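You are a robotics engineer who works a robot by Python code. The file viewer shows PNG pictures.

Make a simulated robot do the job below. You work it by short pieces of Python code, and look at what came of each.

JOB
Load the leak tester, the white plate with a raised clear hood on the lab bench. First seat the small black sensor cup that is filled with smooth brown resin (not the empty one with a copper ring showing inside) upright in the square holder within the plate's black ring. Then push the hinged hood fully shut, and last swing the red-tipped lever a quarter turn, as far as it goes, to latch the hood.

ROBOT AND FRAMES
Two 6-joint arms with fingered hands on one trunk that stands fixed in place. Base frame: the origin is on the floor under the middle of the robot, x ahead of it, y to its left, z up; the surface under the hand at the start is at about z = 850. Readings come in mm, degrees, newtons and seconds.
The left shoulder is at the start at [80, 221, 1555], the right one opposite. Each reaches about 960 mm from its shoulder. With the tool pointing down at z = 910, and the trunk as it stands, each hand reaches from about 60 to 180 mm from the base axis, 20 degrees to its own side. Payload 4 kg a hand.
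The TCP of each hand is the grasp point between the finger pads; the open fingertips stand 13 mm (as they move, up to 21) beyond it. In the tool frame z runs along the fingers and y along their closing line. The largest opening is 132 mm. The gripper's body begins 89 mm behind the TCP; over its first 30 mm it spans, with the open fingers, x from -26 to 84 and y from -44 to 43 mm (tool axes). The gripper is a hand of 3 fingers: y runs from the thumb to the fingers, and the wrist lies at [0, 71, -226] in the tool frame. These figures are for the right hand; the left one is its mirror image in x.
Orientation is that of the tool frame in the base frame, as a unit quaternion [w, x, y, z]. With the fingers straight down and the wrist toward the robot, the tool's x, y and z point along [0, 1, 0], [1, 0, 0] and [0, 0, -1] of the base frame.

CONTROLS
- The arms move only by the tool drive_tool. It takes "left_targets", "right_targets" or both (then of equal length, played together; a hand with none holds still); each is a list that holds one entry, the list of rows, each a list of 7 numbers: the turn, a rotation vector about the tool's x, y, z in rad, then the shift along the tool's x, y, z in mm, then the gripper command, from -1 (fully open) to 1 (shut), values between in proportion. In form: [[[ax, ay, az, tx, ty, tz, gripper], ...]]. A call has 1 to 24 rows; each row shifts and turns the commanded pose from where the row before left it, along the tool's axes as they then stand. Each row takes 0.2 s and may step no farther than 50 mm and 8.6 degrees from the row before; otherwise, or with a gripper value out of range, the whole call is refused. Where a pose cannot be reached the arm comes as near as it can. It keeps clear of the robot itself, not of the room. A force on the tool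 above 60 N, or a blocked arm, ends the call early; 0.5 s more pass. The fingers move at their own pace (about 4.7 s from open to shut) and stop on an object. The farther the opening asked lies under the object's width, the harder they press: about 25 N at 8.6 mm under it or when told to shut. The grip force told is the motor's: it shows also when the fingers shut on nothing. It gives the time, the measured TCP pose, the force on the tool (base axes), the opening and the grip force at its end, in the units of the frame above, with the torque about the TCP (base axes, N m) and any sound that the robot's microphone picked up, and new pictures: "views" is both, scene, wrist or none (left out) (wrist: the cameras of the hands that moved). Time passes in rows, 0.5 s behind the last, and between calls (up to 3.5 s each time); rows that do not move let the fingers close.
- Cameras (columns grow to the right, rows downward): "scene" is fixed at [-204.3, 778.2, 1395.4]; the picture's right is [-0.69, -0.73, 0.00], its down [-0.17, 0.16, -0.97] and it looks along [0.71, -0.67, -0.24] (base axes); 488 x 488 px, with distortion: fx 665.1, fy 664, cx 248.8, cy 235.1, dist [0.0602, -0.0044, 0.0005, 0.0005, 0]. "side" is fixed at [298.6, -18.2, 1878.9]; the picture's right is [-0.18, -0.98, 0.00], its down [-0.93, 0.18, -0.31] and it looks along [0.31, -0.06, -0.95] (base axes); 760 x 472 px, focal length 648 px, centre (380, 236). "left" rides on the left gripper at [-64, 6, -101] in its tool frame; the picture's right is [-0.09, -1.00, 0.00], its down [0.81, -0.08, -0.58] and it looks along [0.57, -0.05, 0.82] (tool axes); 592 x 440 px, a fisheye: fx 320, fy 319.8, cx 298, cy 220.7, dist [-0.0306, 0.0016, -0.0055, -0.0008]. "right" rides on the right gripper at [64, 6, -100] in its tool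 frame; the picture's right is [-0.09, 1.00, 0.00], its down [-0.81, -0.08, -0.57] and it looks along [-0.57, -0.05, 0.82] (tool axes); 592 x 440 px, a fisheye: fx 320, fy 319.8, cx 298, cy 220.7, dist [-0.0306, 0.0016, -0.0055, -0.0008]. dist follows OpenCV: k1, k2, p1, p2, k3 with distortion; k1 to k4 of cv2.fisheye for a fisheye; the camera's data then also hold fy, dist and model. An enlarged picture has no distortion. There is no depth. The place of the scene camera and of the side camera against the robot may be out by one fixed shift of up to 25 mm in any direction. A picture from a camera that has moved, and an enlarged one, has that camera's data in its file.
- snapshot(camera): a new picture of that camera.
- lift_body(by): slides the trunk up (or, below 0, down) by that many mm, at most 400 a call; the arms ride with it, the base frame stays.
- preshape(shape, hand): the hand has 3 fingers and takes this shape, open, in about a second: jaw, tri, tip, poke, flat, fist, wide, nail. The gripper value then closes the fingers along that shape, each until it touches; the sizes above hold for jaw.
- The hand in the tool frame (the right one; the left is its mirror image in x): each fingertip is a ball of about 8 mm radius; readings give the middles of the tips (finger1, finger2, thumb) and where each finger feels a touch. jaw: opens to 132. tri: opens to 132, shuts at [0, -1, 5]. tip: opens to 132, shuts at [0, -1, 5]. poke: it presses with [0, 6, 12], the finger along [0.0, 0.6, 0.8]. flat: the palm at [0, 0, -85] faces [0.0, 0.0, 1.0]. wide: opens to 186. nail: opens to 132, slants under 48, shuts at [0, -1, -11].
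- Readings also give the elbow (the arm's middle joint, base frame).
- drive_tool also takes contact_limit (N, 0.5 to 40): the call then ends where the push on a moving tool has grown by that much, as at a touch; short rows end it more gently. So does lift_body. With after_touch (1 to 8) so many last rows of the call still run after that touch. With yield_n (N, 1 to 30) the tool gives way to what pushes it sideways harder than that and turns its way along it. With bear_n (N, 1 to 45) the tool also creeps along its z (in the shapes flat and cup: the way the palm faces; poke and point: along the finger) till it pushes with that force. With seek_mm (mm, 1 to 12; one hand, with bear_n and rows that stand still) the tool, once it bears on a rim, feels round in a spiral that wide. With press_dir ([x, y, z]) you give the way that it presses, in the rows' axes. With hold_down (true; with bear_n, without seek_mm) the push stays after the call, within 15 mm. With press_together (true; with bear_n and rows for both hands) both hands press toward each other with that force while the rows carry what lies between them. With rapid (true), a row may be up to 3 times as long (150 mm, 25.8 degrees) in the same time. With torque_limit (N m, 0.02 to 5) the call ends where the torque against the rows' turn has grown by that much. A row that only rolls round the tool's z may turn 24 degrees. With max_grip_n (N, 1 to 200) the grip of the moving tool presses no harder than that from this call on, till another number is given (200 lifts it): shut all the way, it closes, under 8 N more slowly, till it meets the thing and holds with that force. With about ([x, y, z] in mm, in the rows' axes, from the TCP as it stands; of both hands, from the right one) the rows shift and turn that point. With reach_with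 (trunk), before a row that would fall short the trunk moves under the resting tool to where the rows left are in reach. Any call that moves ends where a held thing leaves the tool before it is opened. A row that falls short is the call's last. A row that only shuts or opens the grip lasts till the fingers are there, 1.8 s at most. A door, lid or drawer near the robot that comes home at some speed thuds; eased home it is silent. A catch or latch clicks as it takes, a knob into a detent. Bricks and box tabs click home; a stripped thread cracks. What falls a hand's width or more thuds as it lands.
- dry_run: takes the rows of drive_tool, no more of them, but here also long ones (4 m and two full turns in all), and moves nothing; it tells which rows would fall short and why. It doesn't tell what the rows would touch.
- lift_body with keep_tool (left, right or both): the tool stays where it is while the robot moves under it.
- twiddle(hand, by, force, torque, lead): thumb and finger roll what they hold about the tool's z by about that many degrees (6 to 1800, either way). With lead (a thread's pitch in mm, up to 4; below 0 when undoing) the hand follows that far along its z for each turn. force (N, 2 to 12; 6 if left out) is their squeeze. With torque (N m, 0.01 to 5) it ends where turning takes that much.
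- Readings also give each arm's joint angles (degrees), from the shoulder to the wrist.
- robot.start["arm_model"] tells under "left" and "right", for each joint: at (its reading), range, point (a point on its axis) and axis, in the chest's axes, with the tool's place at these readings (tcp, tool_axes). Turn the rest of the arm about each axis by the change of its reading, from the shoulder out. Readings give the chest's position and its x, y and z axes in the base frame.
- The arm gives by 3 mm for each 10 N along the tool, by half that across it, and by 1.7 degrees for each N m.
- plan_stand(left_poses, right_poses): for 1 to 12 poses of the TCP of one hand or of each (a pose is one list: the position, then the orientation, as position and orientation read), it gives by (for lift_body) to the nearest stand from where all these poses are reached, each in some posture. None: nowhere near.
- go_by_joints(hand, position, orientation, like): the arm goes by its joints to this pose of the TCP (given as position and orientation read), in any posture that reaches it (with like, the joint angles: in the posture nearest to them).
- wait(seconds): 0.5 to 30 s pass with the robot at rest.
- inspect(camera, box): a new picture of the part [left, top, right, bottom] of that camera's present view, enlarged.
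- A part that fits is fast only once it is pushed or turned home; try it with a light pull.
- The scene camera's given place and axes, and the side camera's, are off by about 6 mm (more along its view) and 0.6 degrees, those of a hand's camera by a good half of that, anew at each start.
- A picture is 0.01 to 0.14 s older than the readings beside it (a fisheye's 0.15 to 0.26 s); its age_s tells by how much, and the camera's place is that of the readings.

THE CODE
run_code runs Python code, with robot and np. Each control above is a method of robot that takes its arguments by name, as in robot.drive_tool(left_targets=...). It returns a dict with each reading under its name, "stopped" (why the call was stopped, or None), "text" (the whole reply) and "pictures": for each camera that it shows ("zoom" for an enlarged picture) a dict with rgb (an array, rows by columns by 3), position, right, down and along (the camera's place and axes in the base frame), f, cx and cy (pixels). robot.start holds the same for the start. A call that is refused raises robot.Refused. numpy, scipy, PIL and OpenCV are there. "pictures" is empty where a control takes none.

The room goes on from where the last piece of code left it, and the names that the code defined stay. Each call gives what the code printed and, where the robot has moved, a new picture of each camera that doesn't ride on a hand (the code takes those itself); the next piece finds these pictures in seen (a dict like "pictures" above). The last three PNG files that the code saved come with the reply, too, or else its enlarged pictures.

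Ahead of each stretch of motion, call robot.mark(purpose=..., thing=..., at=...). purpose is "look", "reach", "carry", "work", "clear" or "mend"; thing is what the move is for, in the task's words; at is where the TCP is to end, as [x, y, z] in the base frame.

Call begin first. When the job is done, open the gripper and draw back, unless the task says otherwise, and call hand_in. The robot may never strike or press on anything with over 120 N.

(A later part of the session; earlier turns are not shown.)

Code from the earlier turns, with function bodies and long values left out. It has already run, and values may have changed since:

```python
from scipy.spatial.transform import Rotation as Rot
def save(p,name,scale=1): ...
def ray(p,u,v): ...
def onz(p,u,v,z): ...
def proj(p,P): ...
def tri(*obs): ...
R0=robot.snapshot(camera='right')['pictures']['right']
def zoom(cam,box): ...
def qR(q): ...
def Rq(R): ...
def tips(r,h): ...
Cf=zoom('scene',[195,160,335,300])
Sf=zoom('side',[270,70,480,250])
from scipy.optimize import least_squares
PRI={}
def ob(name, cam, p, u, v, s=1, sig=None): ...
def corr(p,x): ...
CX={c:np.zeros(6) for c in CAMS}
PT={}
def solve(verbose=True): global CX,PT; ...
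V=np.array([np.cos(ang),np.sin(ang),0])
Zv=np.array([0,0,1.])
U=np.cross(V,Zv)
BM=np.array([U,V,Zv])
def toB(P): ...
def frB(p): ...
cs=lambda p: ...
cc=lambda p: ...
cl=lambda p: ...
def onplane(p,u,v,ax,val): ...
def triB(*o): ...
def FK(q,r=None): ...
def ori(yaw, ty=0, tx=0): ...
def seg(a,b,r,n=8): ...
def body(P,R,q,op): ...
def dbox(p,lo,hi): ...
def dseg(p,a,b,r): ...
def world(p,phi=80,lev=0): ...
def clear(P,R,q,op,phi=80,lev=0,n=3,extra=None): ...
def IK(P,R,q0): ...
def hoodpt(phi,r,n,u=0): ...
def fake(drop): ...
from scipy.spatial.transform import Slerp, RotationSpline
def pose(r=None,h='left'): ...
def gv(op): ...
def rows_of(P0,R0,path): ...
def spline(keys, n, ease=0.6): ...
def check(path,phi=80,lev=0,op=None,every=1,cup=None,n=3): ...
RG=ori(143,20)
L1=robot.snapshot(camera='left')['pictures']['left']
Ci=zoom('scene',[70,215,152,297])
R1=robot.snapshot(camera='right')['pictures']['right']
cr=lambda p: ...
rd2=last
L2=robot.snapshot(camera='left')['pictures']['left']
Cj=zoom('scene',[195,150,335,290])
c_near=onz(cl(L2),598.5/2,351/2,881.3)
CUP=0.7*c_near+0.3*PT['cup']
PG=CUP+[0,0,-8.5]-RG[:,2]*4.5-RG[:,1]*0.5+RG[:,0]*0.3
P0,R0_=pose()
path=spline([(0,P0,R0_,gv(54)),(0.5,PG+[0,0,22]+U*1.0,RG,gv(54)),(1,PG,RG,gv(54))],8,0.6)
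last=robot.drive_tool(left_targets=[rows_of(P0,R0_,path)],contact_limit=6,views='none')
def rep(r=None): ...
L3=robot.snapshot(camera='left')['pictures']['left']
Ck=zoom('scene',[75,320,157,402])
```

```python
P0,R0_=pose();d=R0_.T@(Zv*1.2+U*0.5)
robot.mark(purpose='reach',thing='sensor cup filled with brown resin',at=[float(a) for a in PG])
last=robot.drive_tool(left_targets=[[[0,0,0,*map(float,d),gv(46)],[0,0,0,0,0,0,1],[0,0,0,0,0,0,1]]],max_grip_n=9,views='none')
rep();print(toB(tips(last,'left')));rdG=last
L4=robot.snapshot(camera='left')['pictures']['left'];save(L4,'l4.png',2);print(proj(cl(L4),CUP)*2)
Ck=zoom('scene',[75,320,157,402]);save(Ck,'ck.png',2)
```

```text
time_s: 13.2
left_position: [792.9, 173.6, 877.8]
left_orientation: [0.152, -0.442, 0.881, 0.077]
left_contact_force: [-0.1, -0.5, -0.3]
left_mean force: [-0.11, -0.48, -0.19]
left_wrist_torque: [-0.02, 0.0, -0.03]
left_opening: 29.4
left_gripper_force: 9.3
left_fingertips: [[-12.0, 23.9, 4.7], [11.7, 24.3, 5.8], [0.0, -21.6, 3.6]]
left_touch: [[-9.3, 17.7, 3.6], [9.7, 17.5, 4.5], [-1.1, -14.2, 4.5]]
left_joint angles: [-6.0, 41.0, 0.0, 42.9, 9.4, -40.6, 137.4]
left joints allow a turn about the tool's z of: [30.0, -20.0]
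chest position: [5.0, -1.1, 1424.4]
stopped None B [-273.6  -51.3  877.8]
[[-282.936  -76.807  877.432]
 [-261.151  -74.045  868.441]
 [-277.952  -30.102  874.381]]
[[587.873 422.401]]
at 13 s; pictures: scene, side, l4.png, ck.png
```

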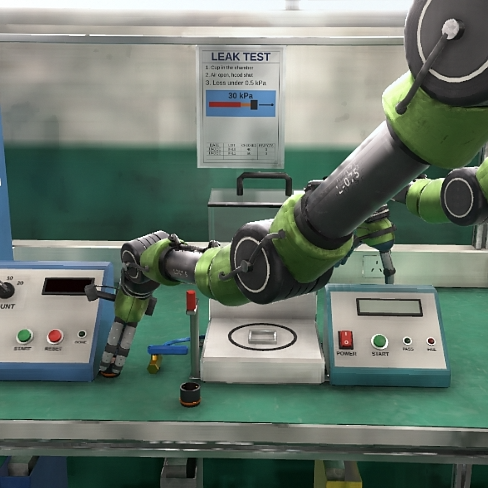

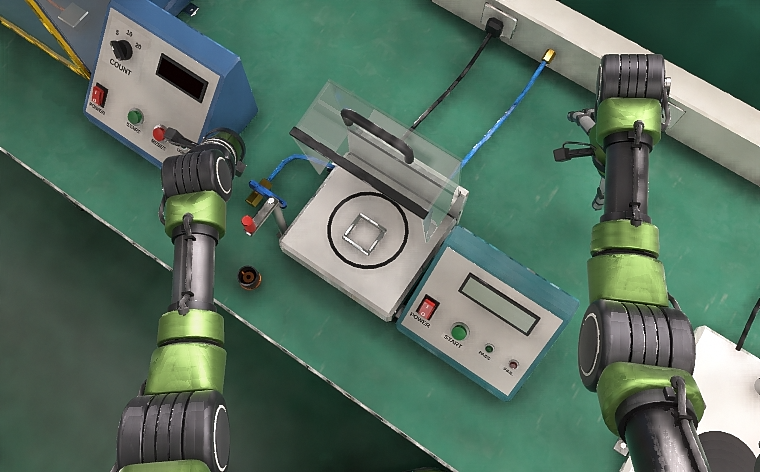

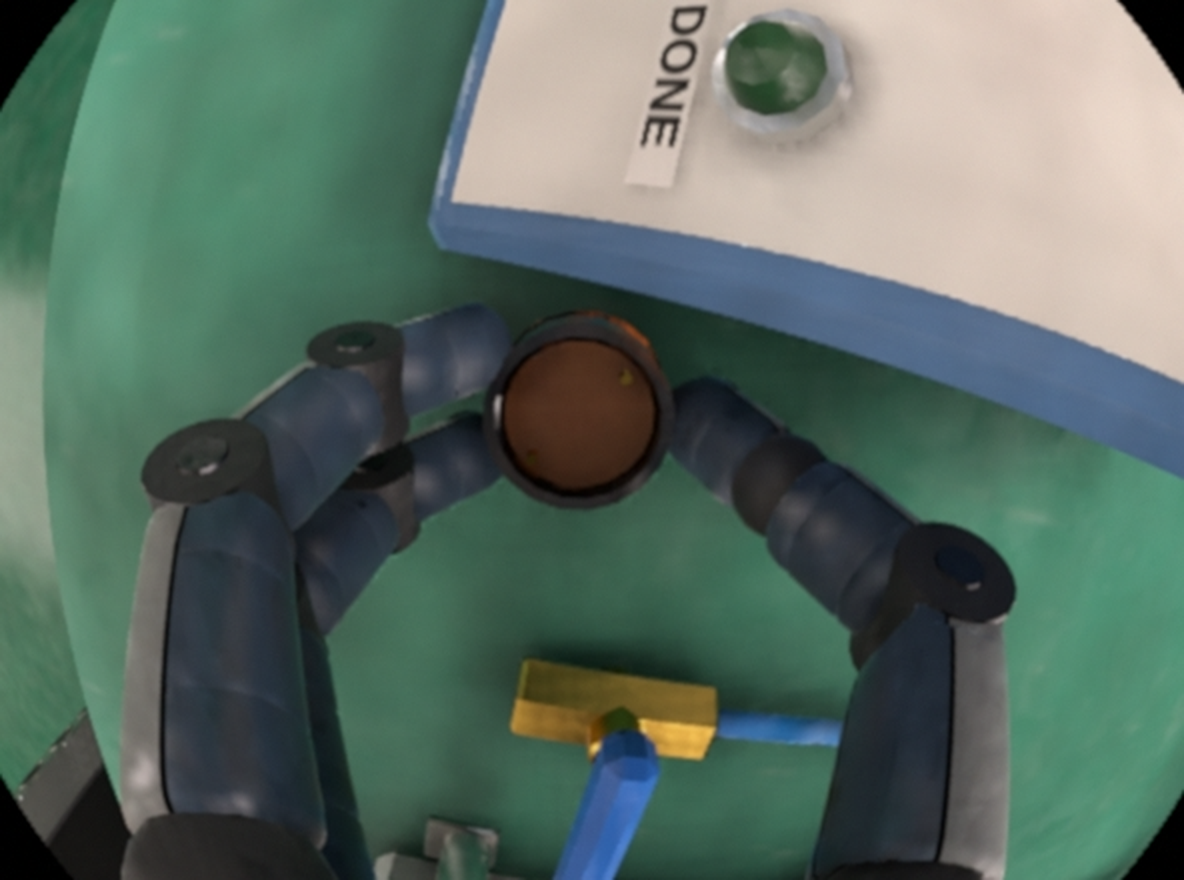

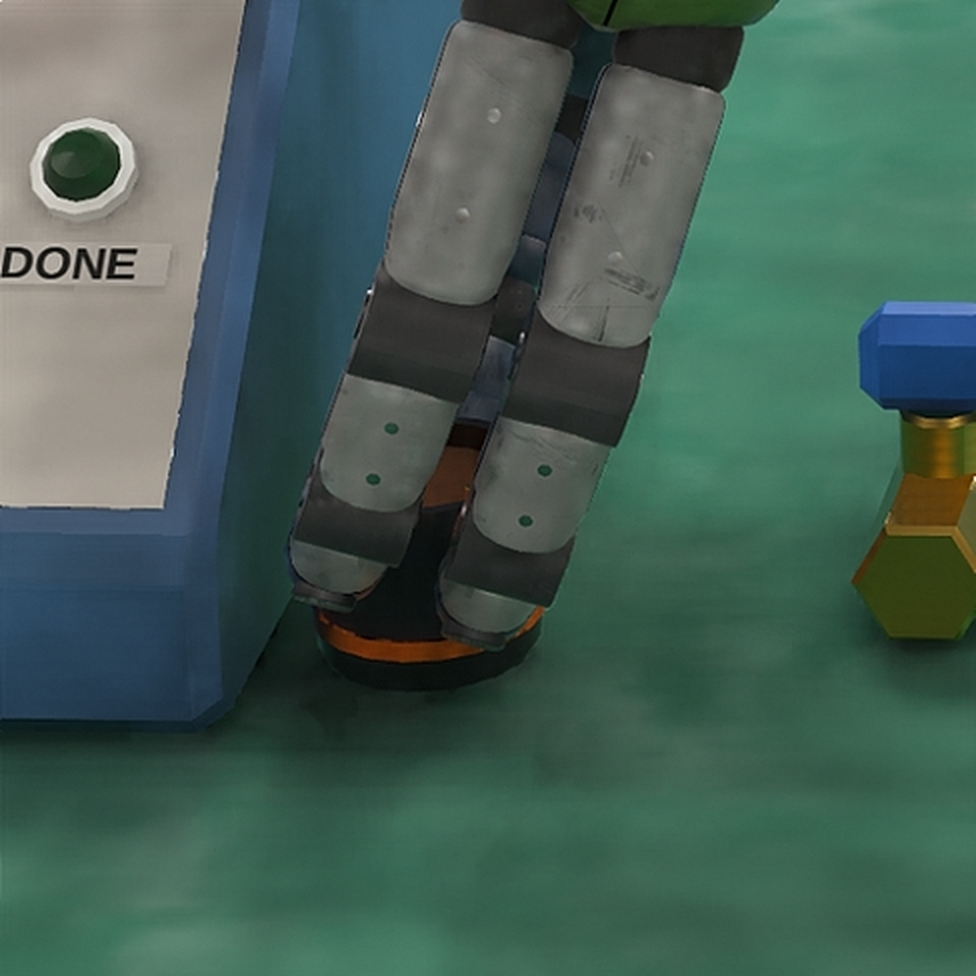

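```python
P0,R0_=pose()
ctop=onz(cl(L4),579.5/2,415/2,881.3);print(toB(ctop))
ct_tool=R0_.T@(ctop-P0);up_tool=R0_.T@Zv;print(ct_tool,up_tool)
Rz=lambda a:Rot.from_euler('z',a,degrees=True).as_matrix()
RP=Rz(-45)@R0_
HC=frB([-0.3,0.8,901.8])
PP=HC+Zv*30-RP@ct_tool
keys=[(0,P0,R0_,1),(0.14,frB([-262,-72,925]),R0_,1),(0.36,frB([-205,-172,962]),Rz(-6)@R0_,1),(0.54,frB([-112,-203,972]),Rz(-20)@R0_,1),(0.73,frB([-22,-145,975]),Rz(-36)@R0_,1),(1,PP+Zv*26,RP,1)]
path=spline(keys,24,0.7)
check(path,op=34,cup=ct_tool-15*up_tool,n=4)
rl=rows_of(P0,R0_,path)
print(robot.dry_run(left_targets=[rl])['text'])
```

```text
[-277.136  -54.412  881.3  ]
[-4.857  2.582 -1.981] [-0.336  0.001 -0.942]
max step 5.2 34.2
0 [-273.  -52.  884.] [ -6.  42.   0.  42.   9. -41. 138.] 0.0 [('cup-table', -1), ('cup-bluebox', 1), ('fA-bluebox', 9), ('th-bluebox', 13)]
1 [-272.  -54.  893.] [ -6.  41.   0.  46.   9. -43. 138.] 0.0 [('cup-bluebox', 2), ('cup-table', 8), ('fA-bluebox', 10), ('th-bluebox', 14)]
2 [-270.  -58.  904.] [ -6.  39.   0.  50.   8. -46. 139.] 0.0 [('cup-bluebox', 5), ('fA-bluebox', 15), ('th-bluebox', 16), ('cup-table', 18)]
3 [-266.  -64.  915.] [ -6.  37.   0.  55.   8. -50. 139.] 0.0 [('cup-bluebox', 8), ('th-bluebox', 20), ('fA-bluebox', 25), ('cup-table', 29)]
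4 [-262.  -72.  925.] [ -6.  35.   0.  61.   8. -53. 140.] 0.0 [('cup-bluebox', 14), ('th-bluebox', 24), ('cup-valve', 32), ('fA-bluebox', 37)]
5 [-255.  -86.  935.] [ -5.  32.   0.  67.   8. -57. 139.] 0.0 [('cup-bluebox', 28), ('th-bluebox', 34), ('cup-valve', 35), ('th-valve', 46)]
6 [-245. -108.  944.] [ -5.  28.   0.  76.   9. -61. 138.] 0.0 [('cup-valve', 47), ('palm-lever', 49), ('th-valve', 49), ('cup-bluebox', 50)]
7 [-231. -135.  953.] [ -4.  24.   0.  84.  11. -65. 136.] 0.0 [('palm-lever', 42), ('th-lever', 62), ('fB-lever', 63), ('th-valve', 64)]
8 [-214. -162.  960.] [ -3.  19.   0.  92.  12. -69. 134.] 0.0 [('palm-lever', 36), ('th-lever', 48), ('fB-lever', 74), ('cup-table', 74)]
9 [-193. -181.  964.] [ -2.  15.   0.  99.  15. -73. 131.] 0.0 [('palm-lever', 37), ('th-lever', 41), ('cup-cup2', 70), ('cup-table', 79)]
10 [-163. -196.  968.] [ -3.  11.   0. 106.  17. -76. 129.] 0.0 [('th-lever', 36), ('palm-lever', 45), ('cup-cup2', 60), ('th-cup2', 71)]
11 [-130. -204.  971.] [ -4.   7.   0. 111.  19. -78. 127.] 0.0 [('th-lever', 41), ('cup-cup2', 56), ('palm-lever', 61), ('th-cup2', 65)]
12 [-106. -201.  972.] [ -6.   5.   0. 114.  21. -80. 124.] 0.0 [('th-lever', 48), ('cup-cup2', 55), ('th-cup2', 68), ('cup-lever', 68)]
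13 [ -79. -188.  974.] [ -9.   4.   0. 115.  22. -81. 122.] 0.0 [('th-lever', 56), ('cup-cup2', 57), ('cup-lever', 63), ('th-cup2', 77)]
14 [ -50. -169.  975.] [-13.   5.   0. 115.  23. -81. 122.] 0.0 [('cup-lever', 64), ('cup-cup2', 68), ('th-lever', 73), ('cam-lever', 74)]
15 [ -26. -149.  975.] [-16.   5.   0. 114.  23. -81. 121.] 0.0 [('cup-plate', 63), ('th-plate', 68), ('cup-lever', 73), ('fA-lever', 76)]
16 [ -10. -130.  974.] [-19.   7.   0. 112.  23. -81. 121.] 0.0 [('cup-plate', 50), ('th-plate', 61), ('fA-lever', 80), ('fA-plate', 81)]
17 [   1. -109.  973.] [-21.   9.   0. 109.  23. -80. 121.] 0.0 [('cup-plate', 39), ('th-plate', 57), ('fB-plate', 67), ('fA-plate', 68)]
18 [  7. -86. 970.] [-23.  11.   0. 105.  23. -79. 121.] 0.0 [('cup-plate', 34), ('fB-plate', 54), ('th-plate', 54), ('fA-plate', 59)]
19 [  9. -64. 966.] [-24.  14.   0. 101.  23. -77. 120.] 0.0 [('cup-plate', 30), ('fB-plate', 46), ('th-plate', 51), ('cam-hood', 54)]
20 [  9. -43. 963.] [-24.  17.   0.  96.  23. -76. 119.] 0.0 [('cup-plate', 27), ('palm-hood', 40), ('fB-plate', 43), ('th-plate', 47)]
21 [  8. -25. 959.] [-25.  19.   0.  92.  24. -74. 118.] 0.0 [('cup-plate', 23), ('palm-hood', 29), ('fB-plate', 40), ('th-hood', 40)]
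22 [  6. -10. 956.] [-25.  21.   0.  88.  24. -73. 117.] 0.0 [('cup-plate', 20), ('palm-hood', 24), ('th-hood', 37), ('fB-plate', 37)]
23 [  4.   1. 954.] [-25.  23.   0.  85.  24. -72. 116.] 0.0 [('cup-plate', 18), ('palm-hood', 23), ('fB-plate', 35), ('th-hood', 37)]
every row is in reach
left fingertips at the last pose, as now bent (base frame): [[642.0, -33.0, 952.0], [620.0, -36.0, 944.0], [637.0, -79.0, 949.0]]
at 13 s; pictures: scene, side
```

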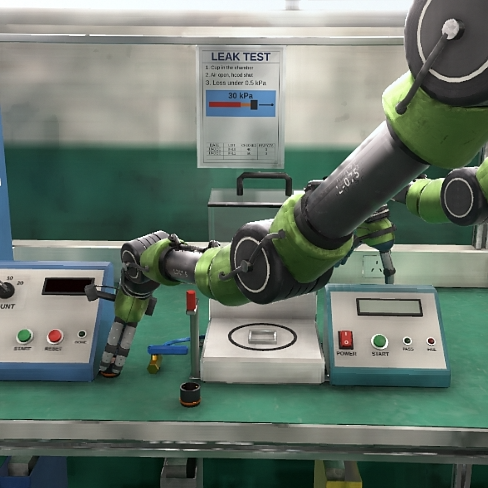

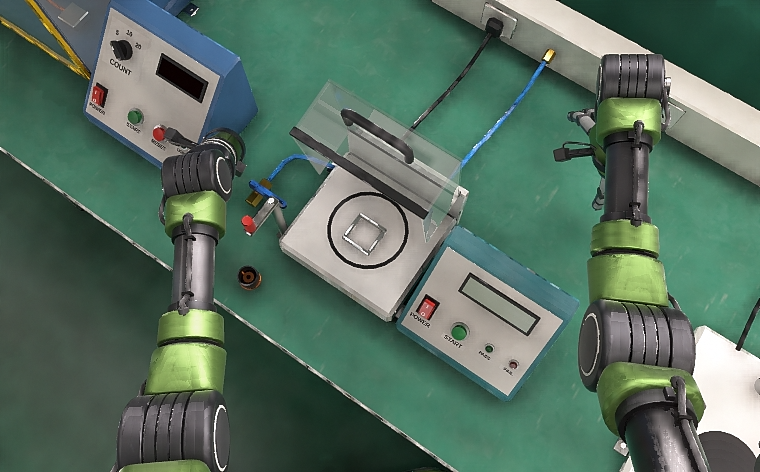

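```python
RP=Rz(-50)@R0_
PP=HC+Zv*30-RP@ct_tool
keys=[(0,P0,R0_,1),(0.14,frB([-264,-73,925]),R0_,1),(0.36,frB([-210,-180,958]),Rz(-6)@R0_,1),(0.54,frB([-112,-208,968]),Rz(-22)@R0_,1),(0.73,frB([-22,-145,970]),Rz(-40)@R0_,1),(1,PP+Zv*22,RP,1)]
path=spline(keys,24,0.7)
check(path,op=34,cup=ct_tool-15*up_tool,n=5,every=4)
robot.mark(purpose='carry',thing='sensor cup filled with brown resin',at=[float(a) for a in PP])
last=robot.drive_tool(left_targets=[rows_of(P0,R0_,path)],views='none');rep();print(PP)
L5=robot.snapshot(camera='left')['pictures']['left'];save(L5,'l5.png',2);rd5=last
L5z=zoom('left',[200,110,400,290]);save(L5z,'l5z.png',2)
for n in ['h0','h1','h2','h3']: print(n,proj(cl(L5),PT[n])*2,proj(cl(L5z),PT[n])*2)
Cl=zoom('scene',[222,285,304,367]);save(Cl,'cl.png',2)
```

```text
max step 5.8 35.6
0 [-273.  -52.  884.] [ -6.  42.   0.  42.   9. -41. 138.] 0.0 [('cup-table', -1), ('cup-bluebox', 1), ('fA-bluebox', 9), ('th-bluebox', 13), ('fB-table', 15)]
4 [-264.  -73.  925.] [ -6.  35.   0.  61.   8. -53. 139.] 0.0 [('cup-bluebox', 13), ('th-bluebox', 22), ('cup-valve', 35), ('fA-bluebox', 37), ('cup-table', 40)]
8 [-219. -169.  956.] [ -1.  19.   0.  92.  13. -69. 133.] 0.0 [('palm-lever', 41), ('th-lever', 55), ('cup-table', 70), ('fB-lever', 82), ('cup-cup2', 83)]
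12 [-105. -205.  968.] [ -5.   4.   0. 114.  23. -80. 121.] 0.0 [('th-lever', 53), ('cup-cup2', 53), ('th-cup2', 65), ('cup-lever', 74), ('palm-lever', 76)]
16 [ -10. -130.  969.] [-18.   7.   0. 111.  26. -82. 116.] 0.0 [('cup-plate', 46), ('th-plate', 57), ('fA-plate', 76), ('fB-plate', 79), ('fA-lever', 80)]
20 [  9. -43. 958.] [-23.  17.   0.  95.  27. -77. 114.] 0.0 [('cup-plate', 22), ('fB-plate', 38), ('th-plate', 43), ('palm-hood', 43), ('fA-plate', 46)]
23 [  4.   0. 950.] [-24.  23.   0.  85.  28. -74. 111.] 0.0 [('cup-plate', 14), ('palm-hood', 25), ('fB-plate', 31), ('th-plate', 35), ('th-hood', 37)]
time_s: 18.8
left_position: [631.1, -58.0, 949.0]
left_orientation: [0.171, -0.028, 0.985, 0.007]
left_contact_force: [-0.5, -0.2, -0.3]
left_wrist_torque: [-0.01, -0.02, 0.02]
left_opening: 29.0
left_gripper_force: 8.4
left_fingertips: [[-12.1, 23.3, 5.2], [12.0, 23.3, 5.5], [0.0, -21.6, 3.6]]
left_touch: [[-9.4, 18.0, 3.4], [10.0, 17.9, 5.0], [-0.3, -15.4, 3.8]]
left_joint angles: [-24.4, 22.2, 0.0, 86.1, 27.6, -74.0, 111.0]
left joints allow a turn about the tool's z of: [80.0, -50.0]
chest position: [5.8, -2.2, 1425.1]
stopped None B [  4.5  -1.9 949. ]
[632.703 -59.316 928.3  ]
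h0 [[606.451 216.751]] [[608.61  79.23]]
h1 [[729.981 386.88 ]] [[950.508 569.049]]
h2 [[571.681 502.284]] [[512.338 886.898]]
h3 [[442.76 341.44]] [[148.711 439.672]]
at 19 s; pictures: scene, side, l5.png, l5z.png, cl.png
```

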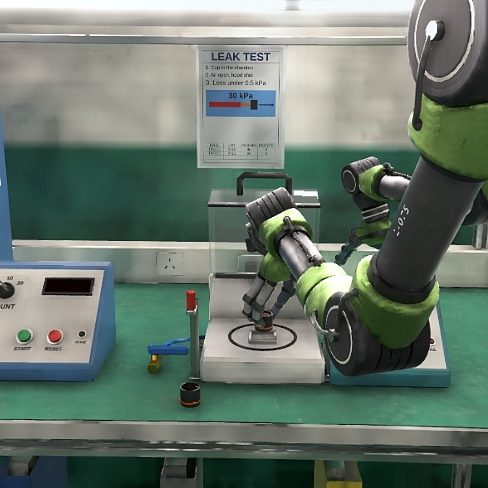

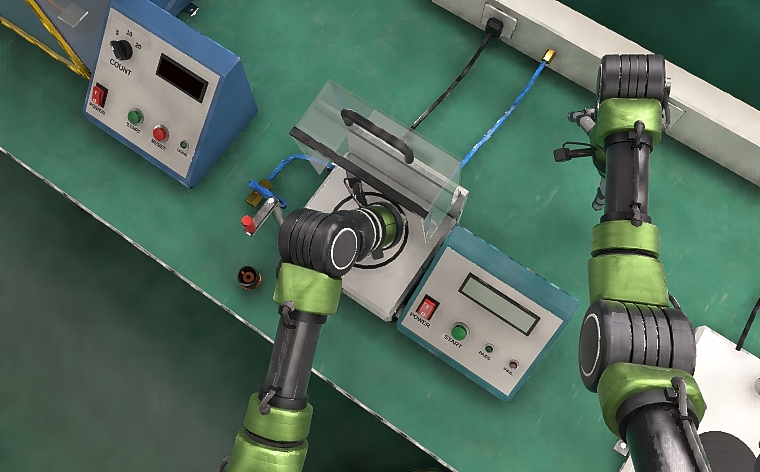

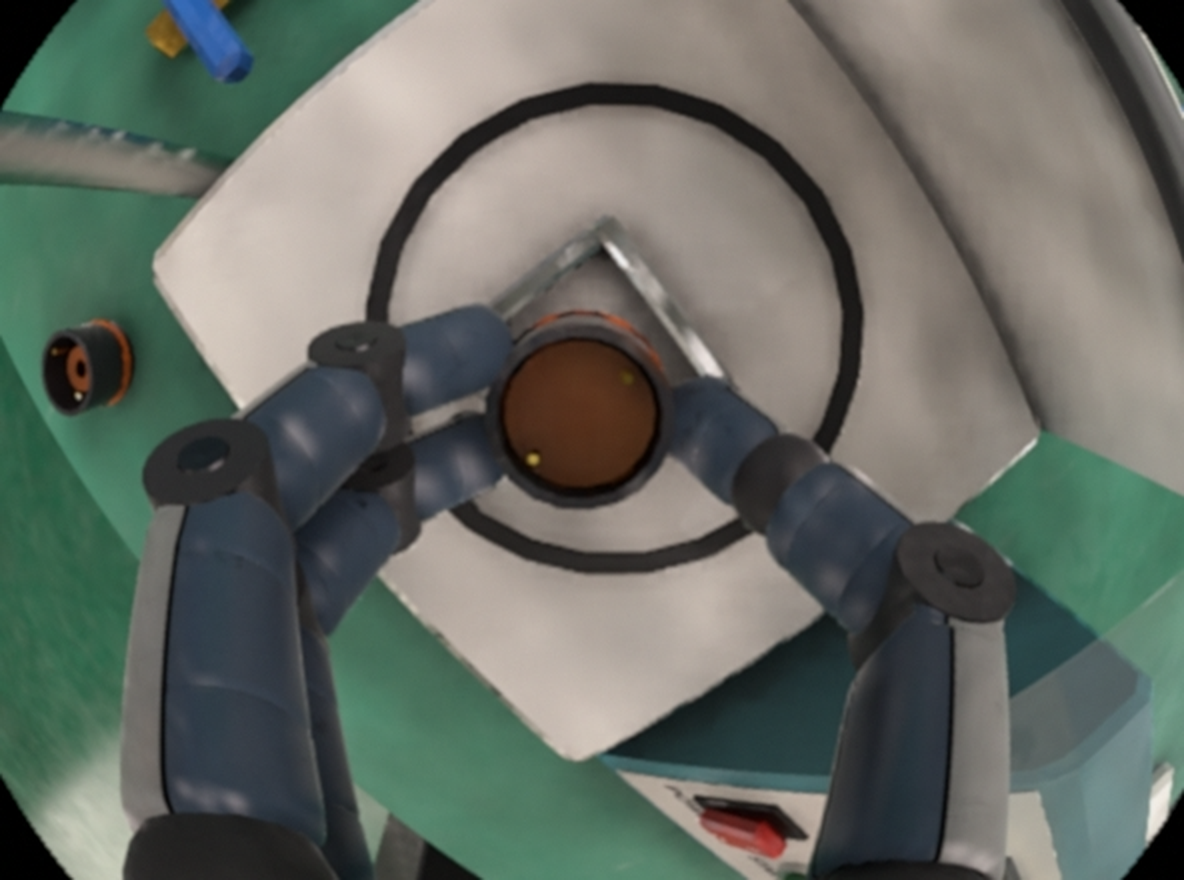

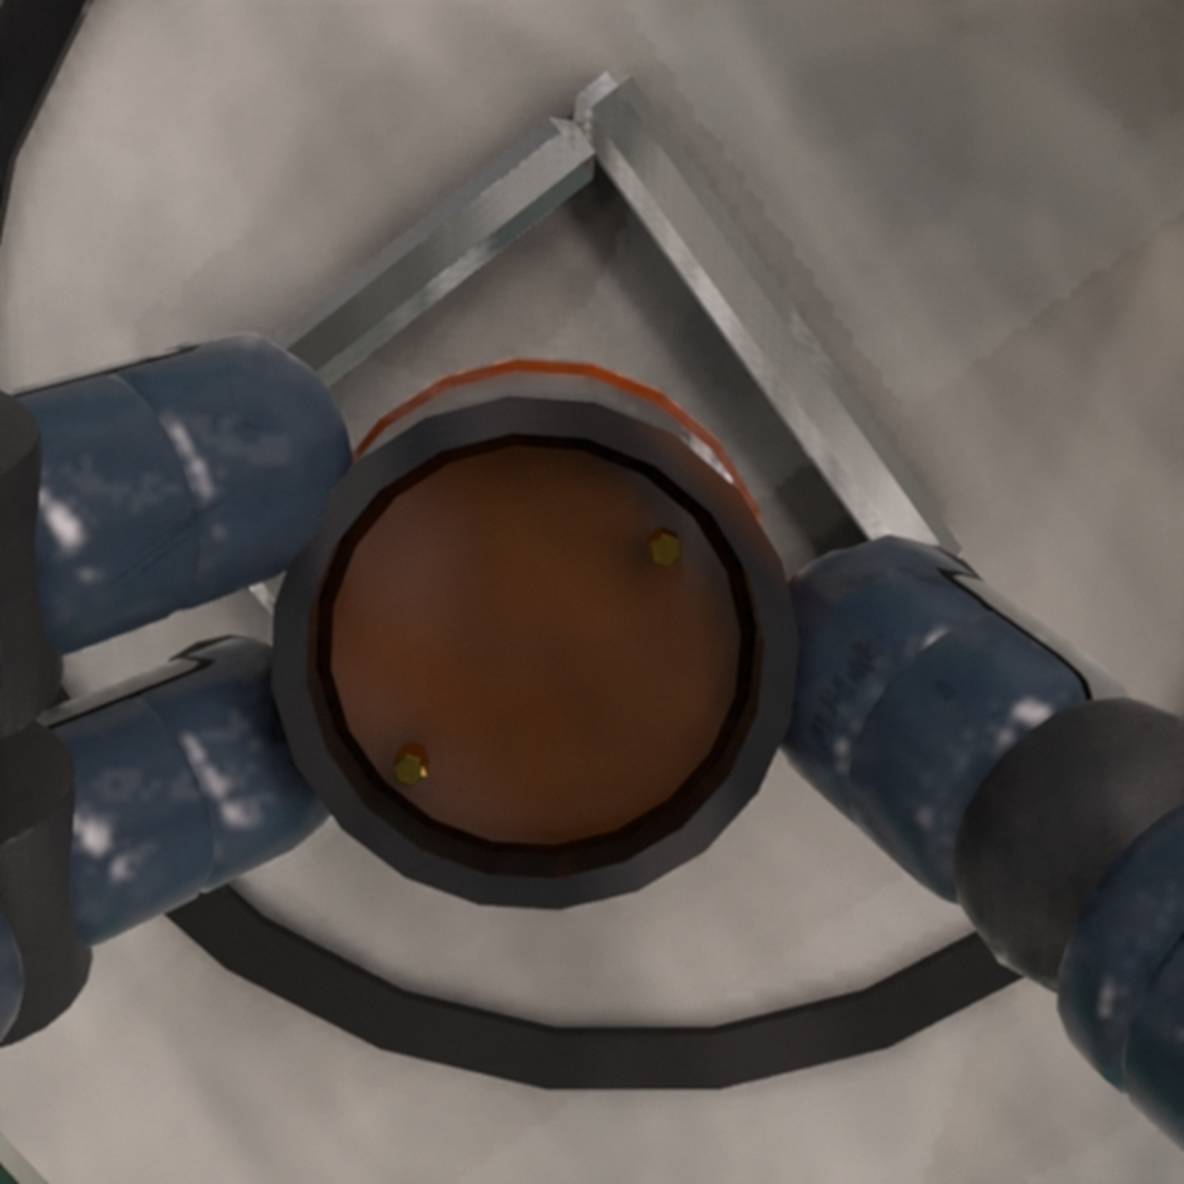

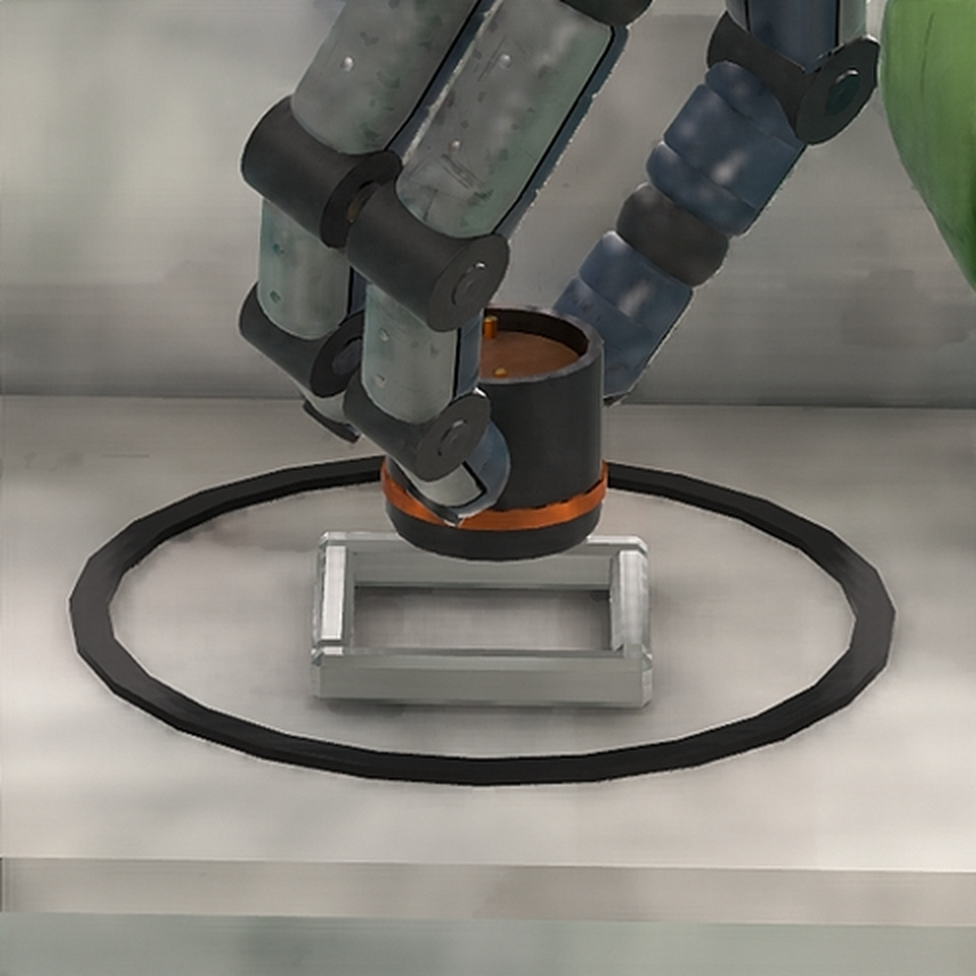

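```python
P0,R0_=pose();ctp=P0+R0_@ct_tool
print('pred cup top',toB(ctp))
ct5=onplane(cl(L5z),536/2,653/2,2,ctp[2]);print('hand cam cup top',ct5,[onplane(cl(L5z),a/2,b/2,2,ctp[2]).round(1) for a,b in [(273,650),(799,650),(536,397),(536,909)]])
print('inner corner',onplane(cl(L5z),597/2,165/2,2,907.5),onplane(cl(L5z),330/2,385/2,2,907.5),onplane(cl(L5z),867/2,537/2,2,907.5))
ring=np.array([onplane(cl(L5),a/2,b/2,2,903)[:2] for a,b in [(615,93),(851,320),(612,562),(378,305),(432,178),(772,152),(826,445),(470,517),(742,527)]])
s=least_squares(lambda x:np.linalg.norm(ring-x[:2],axis=1)-x[2],[0,0,60]);print('ring',s.x,s.fun)
print('scene cup',onplane(cc(Cl),496/2,480/2,1,-1),onplane(cc(Cl),496/2,346/2,1,-1),'holder',onplane(cc(Cl),482/2,595/2,1,0.8))
print('cup bottom front',onplane(cc(Cl),495/2,561/2,1,-18),'nail',onplane(cc(Cl),455/2,525/2,1,-28),toB(tips(last,'left')))
```

```text
pred cup top [ -0.086  -1.26  952.514]
hand cam cup top [  0.921  -2.616 952.514] [array([ -9.4, -15.9, 952.5]), array([ 11. ,  11. , 952.5]), array([-12. ,   7.2, 952.5]), array([ 14.9, -13.2, 952.5])]
inner corner [-21.192  20.719 907.5  ] [-20.416  -8.717 907.5  ] [ 18.755  21.202 907.5  ]
ring [-0.218 10.974 62.344] [ 0.019 -0.576 -0.697  0.07   0.094 -0.18   1.173  0.248 -0.15 ]
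scene cup [  1.676  -1.    929.055] [  1.435  -1.    951.539] holder [ -0.336   0.8   908.822]
cup bottom front [  1.636 -18.    922.329] nail [ -4.627 -28.    932.282] [[-20.78  -10.595 948.282]
 [ -3.939 -25.648 939.874]
 [ 17.99   14.983 945.52 ]]
at 19 s; pictures: none, as the robot has not moved
```

```python
P0,R0_=pose();off=-1.7*U+3.0*V
path=[(P0+off*a-Zv*dz,R0_,1) for a,dz in [(0.5,2.5),(1,6),(1,9.5),(1,12.5),(1,15),(1,17),(1,18.5),(1,19.7),(1,20.7),(1,21.5),(1,22.2)]]
robot.mark(purpose='carry',thing='sensor cup filled with brown resin',at=[float(a) for a in P0+off-Zv*20.5])
last=robot.drive_tool(left_targets=[rows_of(P0,R0_,path)],contact_limit=3,views='none');rep()
L6z=zoom('left',[200,110,400,290]);save(L6z,'l6z.png',1.5)
Cl=zoom('scene',[222,285,304,367]);save(Cl,'cl.png',2)
```

```text
time_s: 22.0
left_position: [636.1, -58.2, 927.6]
left_orientation: [0.171, -0.03, 0.985, 0.006]
left_contact_force: [-1.1, -0.7, 1.8]
left_wrist_torque: [0.04, 0.0, -0.02]
left_opening: 29.0
left_gripper_force: 9.6
left_fingertips: [[-12.1, 23.3, 5.2], [12.0, 23.3, 5.5], [0.0, -21.6, 3.6]]
left_touch: [[-8.8, 17.8, 3.3], [10.0, 17.9, 5.6], [-0.8, -15.8, 3.9]]
left_joint angles: [-24.2, 22.3, 0.0, 82.2, 28.3, -70.7, 109.0]
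left joints allow a turn about the tool's z of: [90.0, -50.0]
chest position: [5.7, -2.4, 1425.1]
stopped None B [  1.1   1.7 927.6]
at 22 s; pictures: scene, side, l6z.png, cl.png
```

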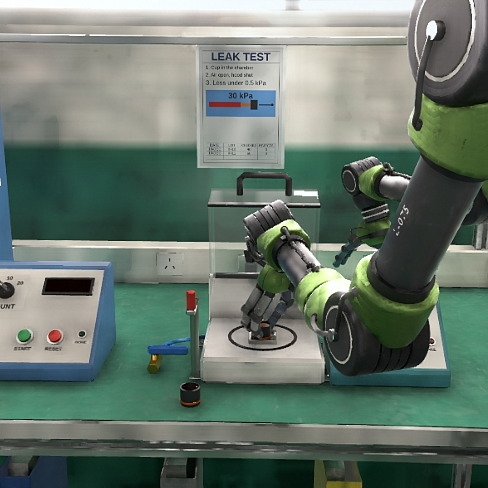

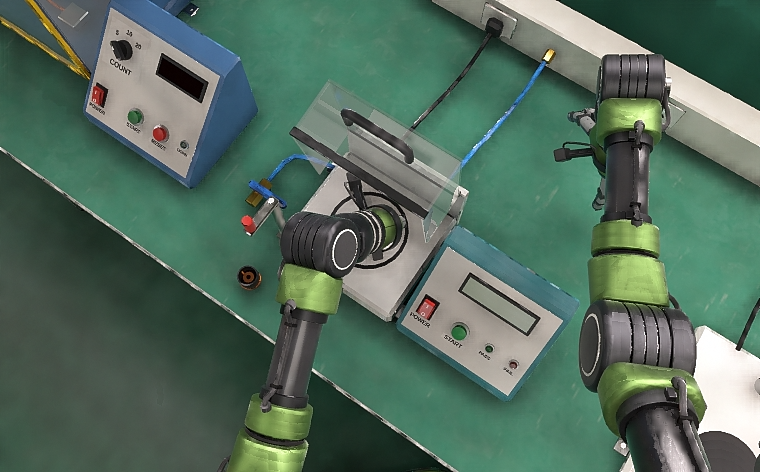

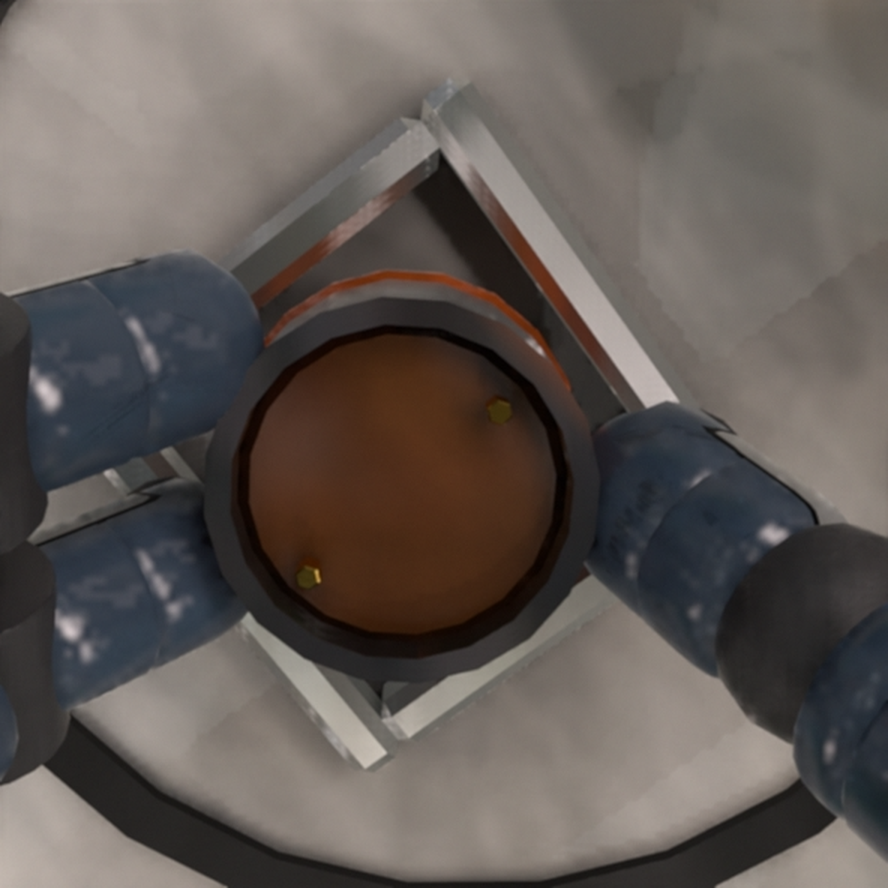

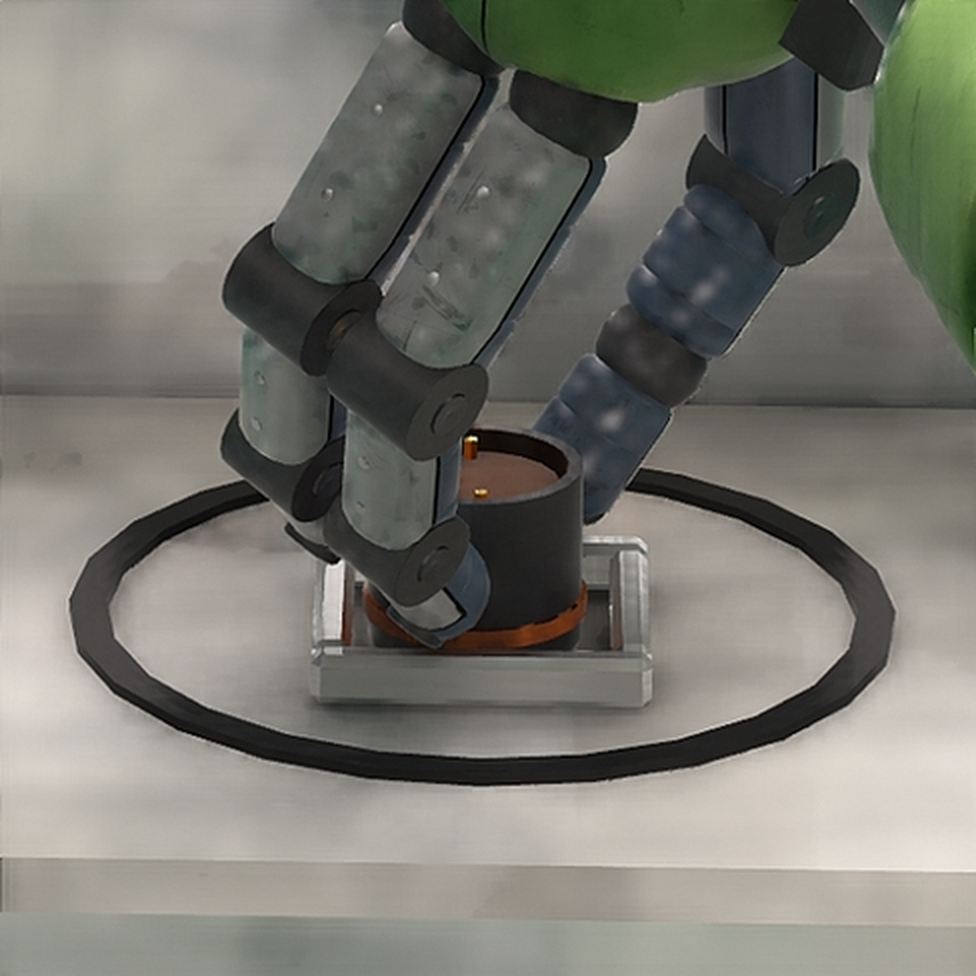

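```python
def lineU(obs):
    A=[];b=[]
    for p,u,v in obs:
        o,d=ray(p,u,v);o=toB(o)[1:];d=(BM@d)[1:];d/=np.linalg.norm(d);n=np.array([-d[1],d[0]]);A.append(n);b.append(n@o)
    x=np.linalg.lstsq(np.array(A),np.array(b),rcond=None)[0];return x.round(1),(np.array(A)@x-b).round(1)
print('rod',lineU([(cc(Cf),240,405),(cl(L5),1130/2,110/2),(cl(L5),1180/2,230/2)]))
print('rod side',lineU([(cc(Cf),240,405),(cs(Sf),780/2,402/2),(cs(Sf),1100/2,597/2)]))
print('bar',lineU([(cc(Cj),242,88),(cs(Sf),770/2,307/2)]))
print('feet',triB((cc(Cj),313/2,311/2),(cs(Sf),622/2,272/2)),triB((cc(Cj),651/2,314/2),(cs(Sf),938/2,468/2)))
print('top edge',triB((cc(Cj),118/2,265/2),(cs(Sf),519/2,46/2)),triB((cc(Cj),849/2,273/2),(cs(Sf),1217/2,468/2)))
print('strip L',triB((cc(Cj),90/2,378/2),(cs(Sf),311/2,333/2)))
print(toB(PT['hoodLowL']),toB(PT['hoodLowR']),toB(PT['stripR']))
print('wall foot',onplane(cl(L5),1040/2,432/2,2,901.8),onplane(cl(L5),800/2,10/2,2,901.8))
```

```text
rod (array([ 98. , 994.5]), array([ 0. ,  0.1, -0.1]))
rod side (array([106.9, 991.7]), array([ 0. ,  0.5, -0.5]))
bar (array([  37.6, 1207.8]), array([0., 0.]))
feet (array([ -45.2,   41.3, 1170.5]), [0.0, 0.0]) (array([  44.8,   41.3, 1170.6]), [0.0, 0.0])
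top edge (array([ -99.4,   74.6, 1176.4]), [0.5, 0.5]) (array([  99.5,   75.3, 1176.2]), [0.4, 0.4])
strip L (array([-100.3,  -10.4, 1162. ]), [0.3, 0.3])
[-97.916  22.503 976.705] [ 98.543  22.827 976.732] [ 100.996   -9.464 1161.799]
wall foot [102.377 106.007 901.8  ] [-45.259 105.486 901.8  ]
at 22 s; pictures: none, as the robot has not moved
```

```python
def ontool(p,r,u,v,x):
    P,R=pose(r);o,d=ray(cl(p),u/2,v/2);o=R.T@(o-P);d=R.T@d;return (o+d*(x-o[0])/d[0]).round(1)
print('op29 thumb',ontool(L5,rd5,703,418,0),ontool(L5,rd5,779,484,0),ontool(L5,rd5,957,568,-13),'finger',ontool(L5,rd5,353,342,-21),ontool(L5,rd5,203,456,-23))
print('op55 thumb',ontool(L2,rd2,778,425,0),ontool(L2,rd2,844,494,0),ontool(L2,rd2,1004,583,-13),'finger',ontool(L2,rd2,294,346,-21),ontool(L2,rd2,157,465,-23))
HV,HZ=106.,990.5
RB=np.hypot(37.6-HV,1207.8-HZ);TH0=np.degrees(np.arctan2(1207.8-HZ,HV-37.6));print(RB,TH0)
def bar(th): return frB([0,HV-RB*np.cos(np.radians(th)),HZ+RB*np.sin(np.radians(th))])
_world=world
def world(p,phi=80,lev=0):
    D=_world(p,phi,lev)
    D['table']=dbox(p,[-900,-222,800],[900,500,852])
    f=np.radians(phi);dv,dz=p[1]-HV,p[2]-HZ
    h=np.array([p[0],-dv*np.cos(f)+dz*np.sin(f),dv*np.sin(f)+dz*np.cos(f)])
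    D['hood']=min(dbox(h,[-101,0,-3],[101,188,2]),dbox(h,[-102,182,-88],[102,189,2]),dbox(h,[-101,0,-88],[-96,188,2]),dbox(h,[96,0,-88],[101,188,2]))
    D['handle']=min(dseg(h,[-45,226,-29.6],[45,226,-29.6],5.5),dseg(h,[-45,226,-29.6],[-45,188,-29.6],5.5),dseg(h,[45,226,-29.6],[45,188,-29.6],5.5))
    return D
_body=body
def body(P,R,q,op):
    S=_body(P,R,q,op);T=lambda p:P+R@np.array(p,float);o=op/2+8
    for nm,x in(('fA',-12),('fB',12)):
        a,b,c,d=T([x,o,5]),T([x,o+20,-8]),T([x,o*0.55+35,-40]),T([x,30,-88])
        S[nm]=seg(a,b,8.5,5)+seg(b,c,10,4)+seg(c,d,12,4)
    a,c,d=T([0,-o,4]),T([0,-(o*0.55+36),-40]),T([0,-30,-88])
    S['th']=seg(a,c,9,10)+seg(c,d,13,4)
    S['clamp']=[(T([36,6,-112]),18)]
    return S
def hoodpose(th):
    e=np.interp(th,[TH0-80.2,TH0],[8,60]);R=ori(135,0,90-e)
    return bar(th)+R[:,2]*9,R
P0,R0_=pose();PA,RA=hoodpose(TH0)
sl=Slerp([0,1],Rot.from_matrix([R0_,RA]))
g=gv(48)
keys=[(0,P0,R0_,g),(0.13,P0-R0_[:,2]*28,R0_,g),(0.36,frB([8,-72,1015]),sl(0.2).as_matrix(),g),(0.66,frB([4,-78,1165]),sl(0.7).as_matrix(),g),(0.86,frB([1,-38,1232]),sl(0.95).as_matrix(),g),(1,PA-RA[:,2]*42,RA,g)]
path=spline(keys,24,0.5);check(path,n=4)
rl=rows_of(P0,R0_,path);print(robot.dry_run(left_targets=[rl])['text'])
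q=[-20,28,0,110,26,-67,162]
for th in np.linspace(TH0,TH0-80.2,7):
    P,R=hoodpose(th);q,e=IK(P,R,q);print(round(th),toB(P).round(),q.round(),round(e,1),clear(P,R,q,8,th-TH0+80.2,n=8))
arc=[(*hoodpose(th),g) for th in np.linspace(TH0,TH0-82,10)]
print(robot.dry_run(left_targets=[rows_of(P0,R0_,path[1::2]+arc)])['text'])
```

```text
op29 thumb [  0.  -20.8   5.6] [ -0.  -31.7 -13.6] [-13.  -46.7 -46.4] finger [-21.   38.7 -13.7] [-23.   46.6 -46.7]
op55 thumb [  0.  -37.7   5. ] [  0.  -45.5 -15.7] [-13.  -55.7 -49.9] finger [-21.   47.  -15.5] [-23.   51.4 -49.2]
227.81099622274598 72.5274470269685
max step 4.6 29.4
0 [  2.   1. 932.] [-24.  23.   0.  82.  28. -71. 109.] 0.0 [('fB-plate', 12), ('th-plate', 17), ('fA-plate', 20), ('palm-hood', 27)]
1 [  3.   0. 937.] [-24.  23.   0.  83.  28. -72. 110.] 0.0 [('fB-plate', 18), ('th-plate', 22), ('palm-hood', 26), ('fA-plate', 26)]
2 [  5.  -1. 944.] [-24.  22.   0.  84.  28. -73. 110.] 0.0 [('palm-hood', 24), ('fB-plate', 24), ('th-plate', 29), ('th-hood', 32)]
3 [  8.  -4. 952.] [-24.  22.   0.  86.  28. -74. 111.] 0.0 [('palm-hood', 22), ('th-hood', 30), ('fB-plate', 32), ('th-plate', 37)]
4 [ 10.  -9. 961.] [-24.  21.   0.  89.  28. -75. 113.] 0.0 [('palm-hood', 22), ('th-hood', 28), ('fB-plate', 41), ('th-plate', 46)]
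5 [ 11. -22. 971.] [-24.  20.   0.  93.  28. -77. 114.] 0.0 [('th-hood', 28), ('palm-hood', 28), ('cam-hood', 38), ('fB-plate', 51)]
6 [ 11. -41. 982.] [-23.  17.   0.  98.  29. -79. 116.] 0.0 [('cam-hood', 30), ('th-hood', 33), ('palm-hood', 41), ('th-teal', 57)]
7 [ 10. -59. 995.] [-21.  15.   0. 103.  30. -81. 118.] 0.0 [('cam-hood', 33), ('th-hood', 44), ('palm-hood', 51), ('th-teal', 65)]
8 [   8.  -71. 1010.] [-20.  14.   0. 107.  31. -82. 121.] 0.0 [('cam-hood', 40), ('th-hood', 52), ('palm-hood', 52), ('fA-lever', 74)]
9 [   7.  -73. 1029.] [-19.  15.   0. 109.  31. -82. 125.] 0.0 [('cam-hood', 44), ('palm-hood', 49), ('th-hood', 54), ('fA-lever', 75)]
10 [   6.  -75. 1054.] [-18.  15.   0. 112.  32. -83. 129.] 0.0 [('th-hood', 43), ('palm-hood', 49), ('cam-hood', 52), ('fA-lever', 80)]
11 [   5.  -76. 1082.] [-18.  17.   0. 115.  32. -84. 134.] 0.0 [('th-hood', 24), ('palm-hood', 57), ('cam-hood', 69), ('th-handle', 77)]
12 [   5.  -77. 1112.] [-17.  18.   0. 118.  32. -85. 140.] 0.0 [('th-hood', 17), ('th-handle', 71), ('palm-hood', 74), ('cam-hood', 90)]
13 [   4.  -78. 1139.] [-16.  20.   0. 120.  32. -86. 145.] 0.0 [('th-hood', 24), ('th-handle', 65), ('fA-hood', 85), ('fB-hood', 92)]
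14 [   4.  -78. 1163.] [-16.  21.   0. 122.  32. -86. 150.] 0.0 [('th-hood', 27), ('th-handle', 66), ('fA-hood', 81), ('fB-hood', 87)]
15 [   4.  -75. 1183.] [-16.  23.   0. 123.  31. -86. 154.] 0.0 [('th-hood', 36), ('th-handle', 68), ('fA-hood', 78), ('fB-hood', 81)]
16 [   3.  -67. 1204.] [-16.  25.   0. 123.  30. -86. 158.] 0.0 [('th-hood', 49), ('th-handle', 60), ('fA-hood', 74), ('fB-hood', 75)]
17 [   2.  -56. 1220.] [-16.  28.   0. 122.  29. -86. 162.] 0.0 [('th-handle', 53), ('th-hood', 62), ('fA-hood', 70), ('fB-hood', 70)]
18 [   1.  -44. 1230.] [-17.  30.   0. 120.  27. -85. 164.] 0.0 [('th-handle', 47), ('fA-hood', 66), ('fB-hood', 66), ('th-hood', 70)]
19 [   1.  -32. 1233.] [-18.  31.   0. 118.  26. -83. 165.] 0.0 [('th-handle', 40), ('fA-hood', 59), ('fB-hood', 59), ('th-hood', 72)]
20 [   0.  -19. 1235.] [-18.  32.   0. 116.  26. -82. 165.] 0.0 [('th-handle', 33), ('fB-hood', 53), ('fA-hood', 53), ('fA-handle', 68)]
21 [   0.   -4. 1236.] [-19.  33.   0. 114.  25. -80. 165.] 0.0 [('th-handle', 27), ('fB-hood', 48), ('fA-hood', 48), ('fA-handle', 54)]
22 [   0.    9. 1236.] [-20.  34.   0. 111.  24. -79. 166.] 0.0 [('th-handle', 26), ('fA-handle', 40), ('fB-handle', 40), ('fB-hood', 46)]
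23 [  -0.   21. 1236.] [-21.  35.   0. 109.  24. -77. 166.] 0.0 [('fB-handle', 29), ('fA-handle', 29), ('th-handle', 29), ('fA-hood', 44)]
every row is in reach
left fingertips at the last pose, as now bent (base frame): [[647.0, -51.0, 1220.0], [630.0, -68.0, 1220.0], [665.0, -87.0, 1243.0]]
73 [  -0.   42. 1200.] [-22.  33.   0. 104.  23. -71. 163.] 0.0 [('th-handle', 2), ('fA-handle', 5), ('fB-handle', 5), ('fA-hood', 11), ('fB-hood', 11), ('th-hood', 20), ('palm-handle', 66), ('cam-handle', 79)]
59 [  -0.   -5. 1179.] [-18.  21.   0. 115.  30. -63. 159.] 0.0 [('th-handle', 2), ('fA-handle', 5), ('fB-handle', 5), ('fA-hood', 12), ('fB-hood', 12), ('th-hood', 18), ('palm-handle', 66), ('cam-handle', 79)]
46 [   0.  -46. 1148.] [-14.   9.   0. 121.  42. -51. 149.] 0.0 [('th-handle', 2), ('fB-handle', 5), ('fA-handle', 5), ('fA-hood', 12), ('fB-hood', 12), ('th-hood', 17), ('palm-handle', 65), ('cam-handle', 79)]
32 [   0.  -79. 1108.] [-10.  -2.   0. 120.  63. -40. 127.] 0.0 [('th-handle', 2), ('fA-handle', 5), ('fB-handle', 5), ('fA-hood', 13), ('fB-hood', 13), ('th-hood', 16), ('palm-handle', 65), ('cam-handle', 79)]
19 [  -0. -101. 1061.] [ -7.  -9.   0. 113.  96. -37.  94.] 0.0 [('th-handle', 2), ('fA-handle', 5), ('fB-handle', 5), ('fB-hood', 14), ('fA-hood', 14), ('th-hood', 15), ('palm-handle', 65), ('cam-handle', 79)]
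6 [  -0. -112. 1011.] [ -5. -11.   0. 100. 125. -45.  64.] 0.0 [('th-handle', 2), ('fA-handle', 5), ('fB-handle', 5), ('th-hood', 14), ('fA-hood', 15), ('fB-hood', 15), ('palm-handle', 65), ('fA-plate', 78)]
-8 [  -0. -111.  959.] [ -6.  -7.   0.  81. 142. -61.  44.] 0.0 [('th-handle', 2), ('fB-handle', 5), ('fA-handle', 5), ('th-hood', 13), ('fA-hood', 16), ('fB-hood', 16), ('fA-plate', 31), ('fB-plate', 31)]
every row is in reach
left fingertips at the last pose, as now bent (base frame): [[568.0, 28.0, 928.0], [551.0, 11.0, 928.0], [563.0, 16.0, 971.0]]
at 22 s; pictures: scene, side
```

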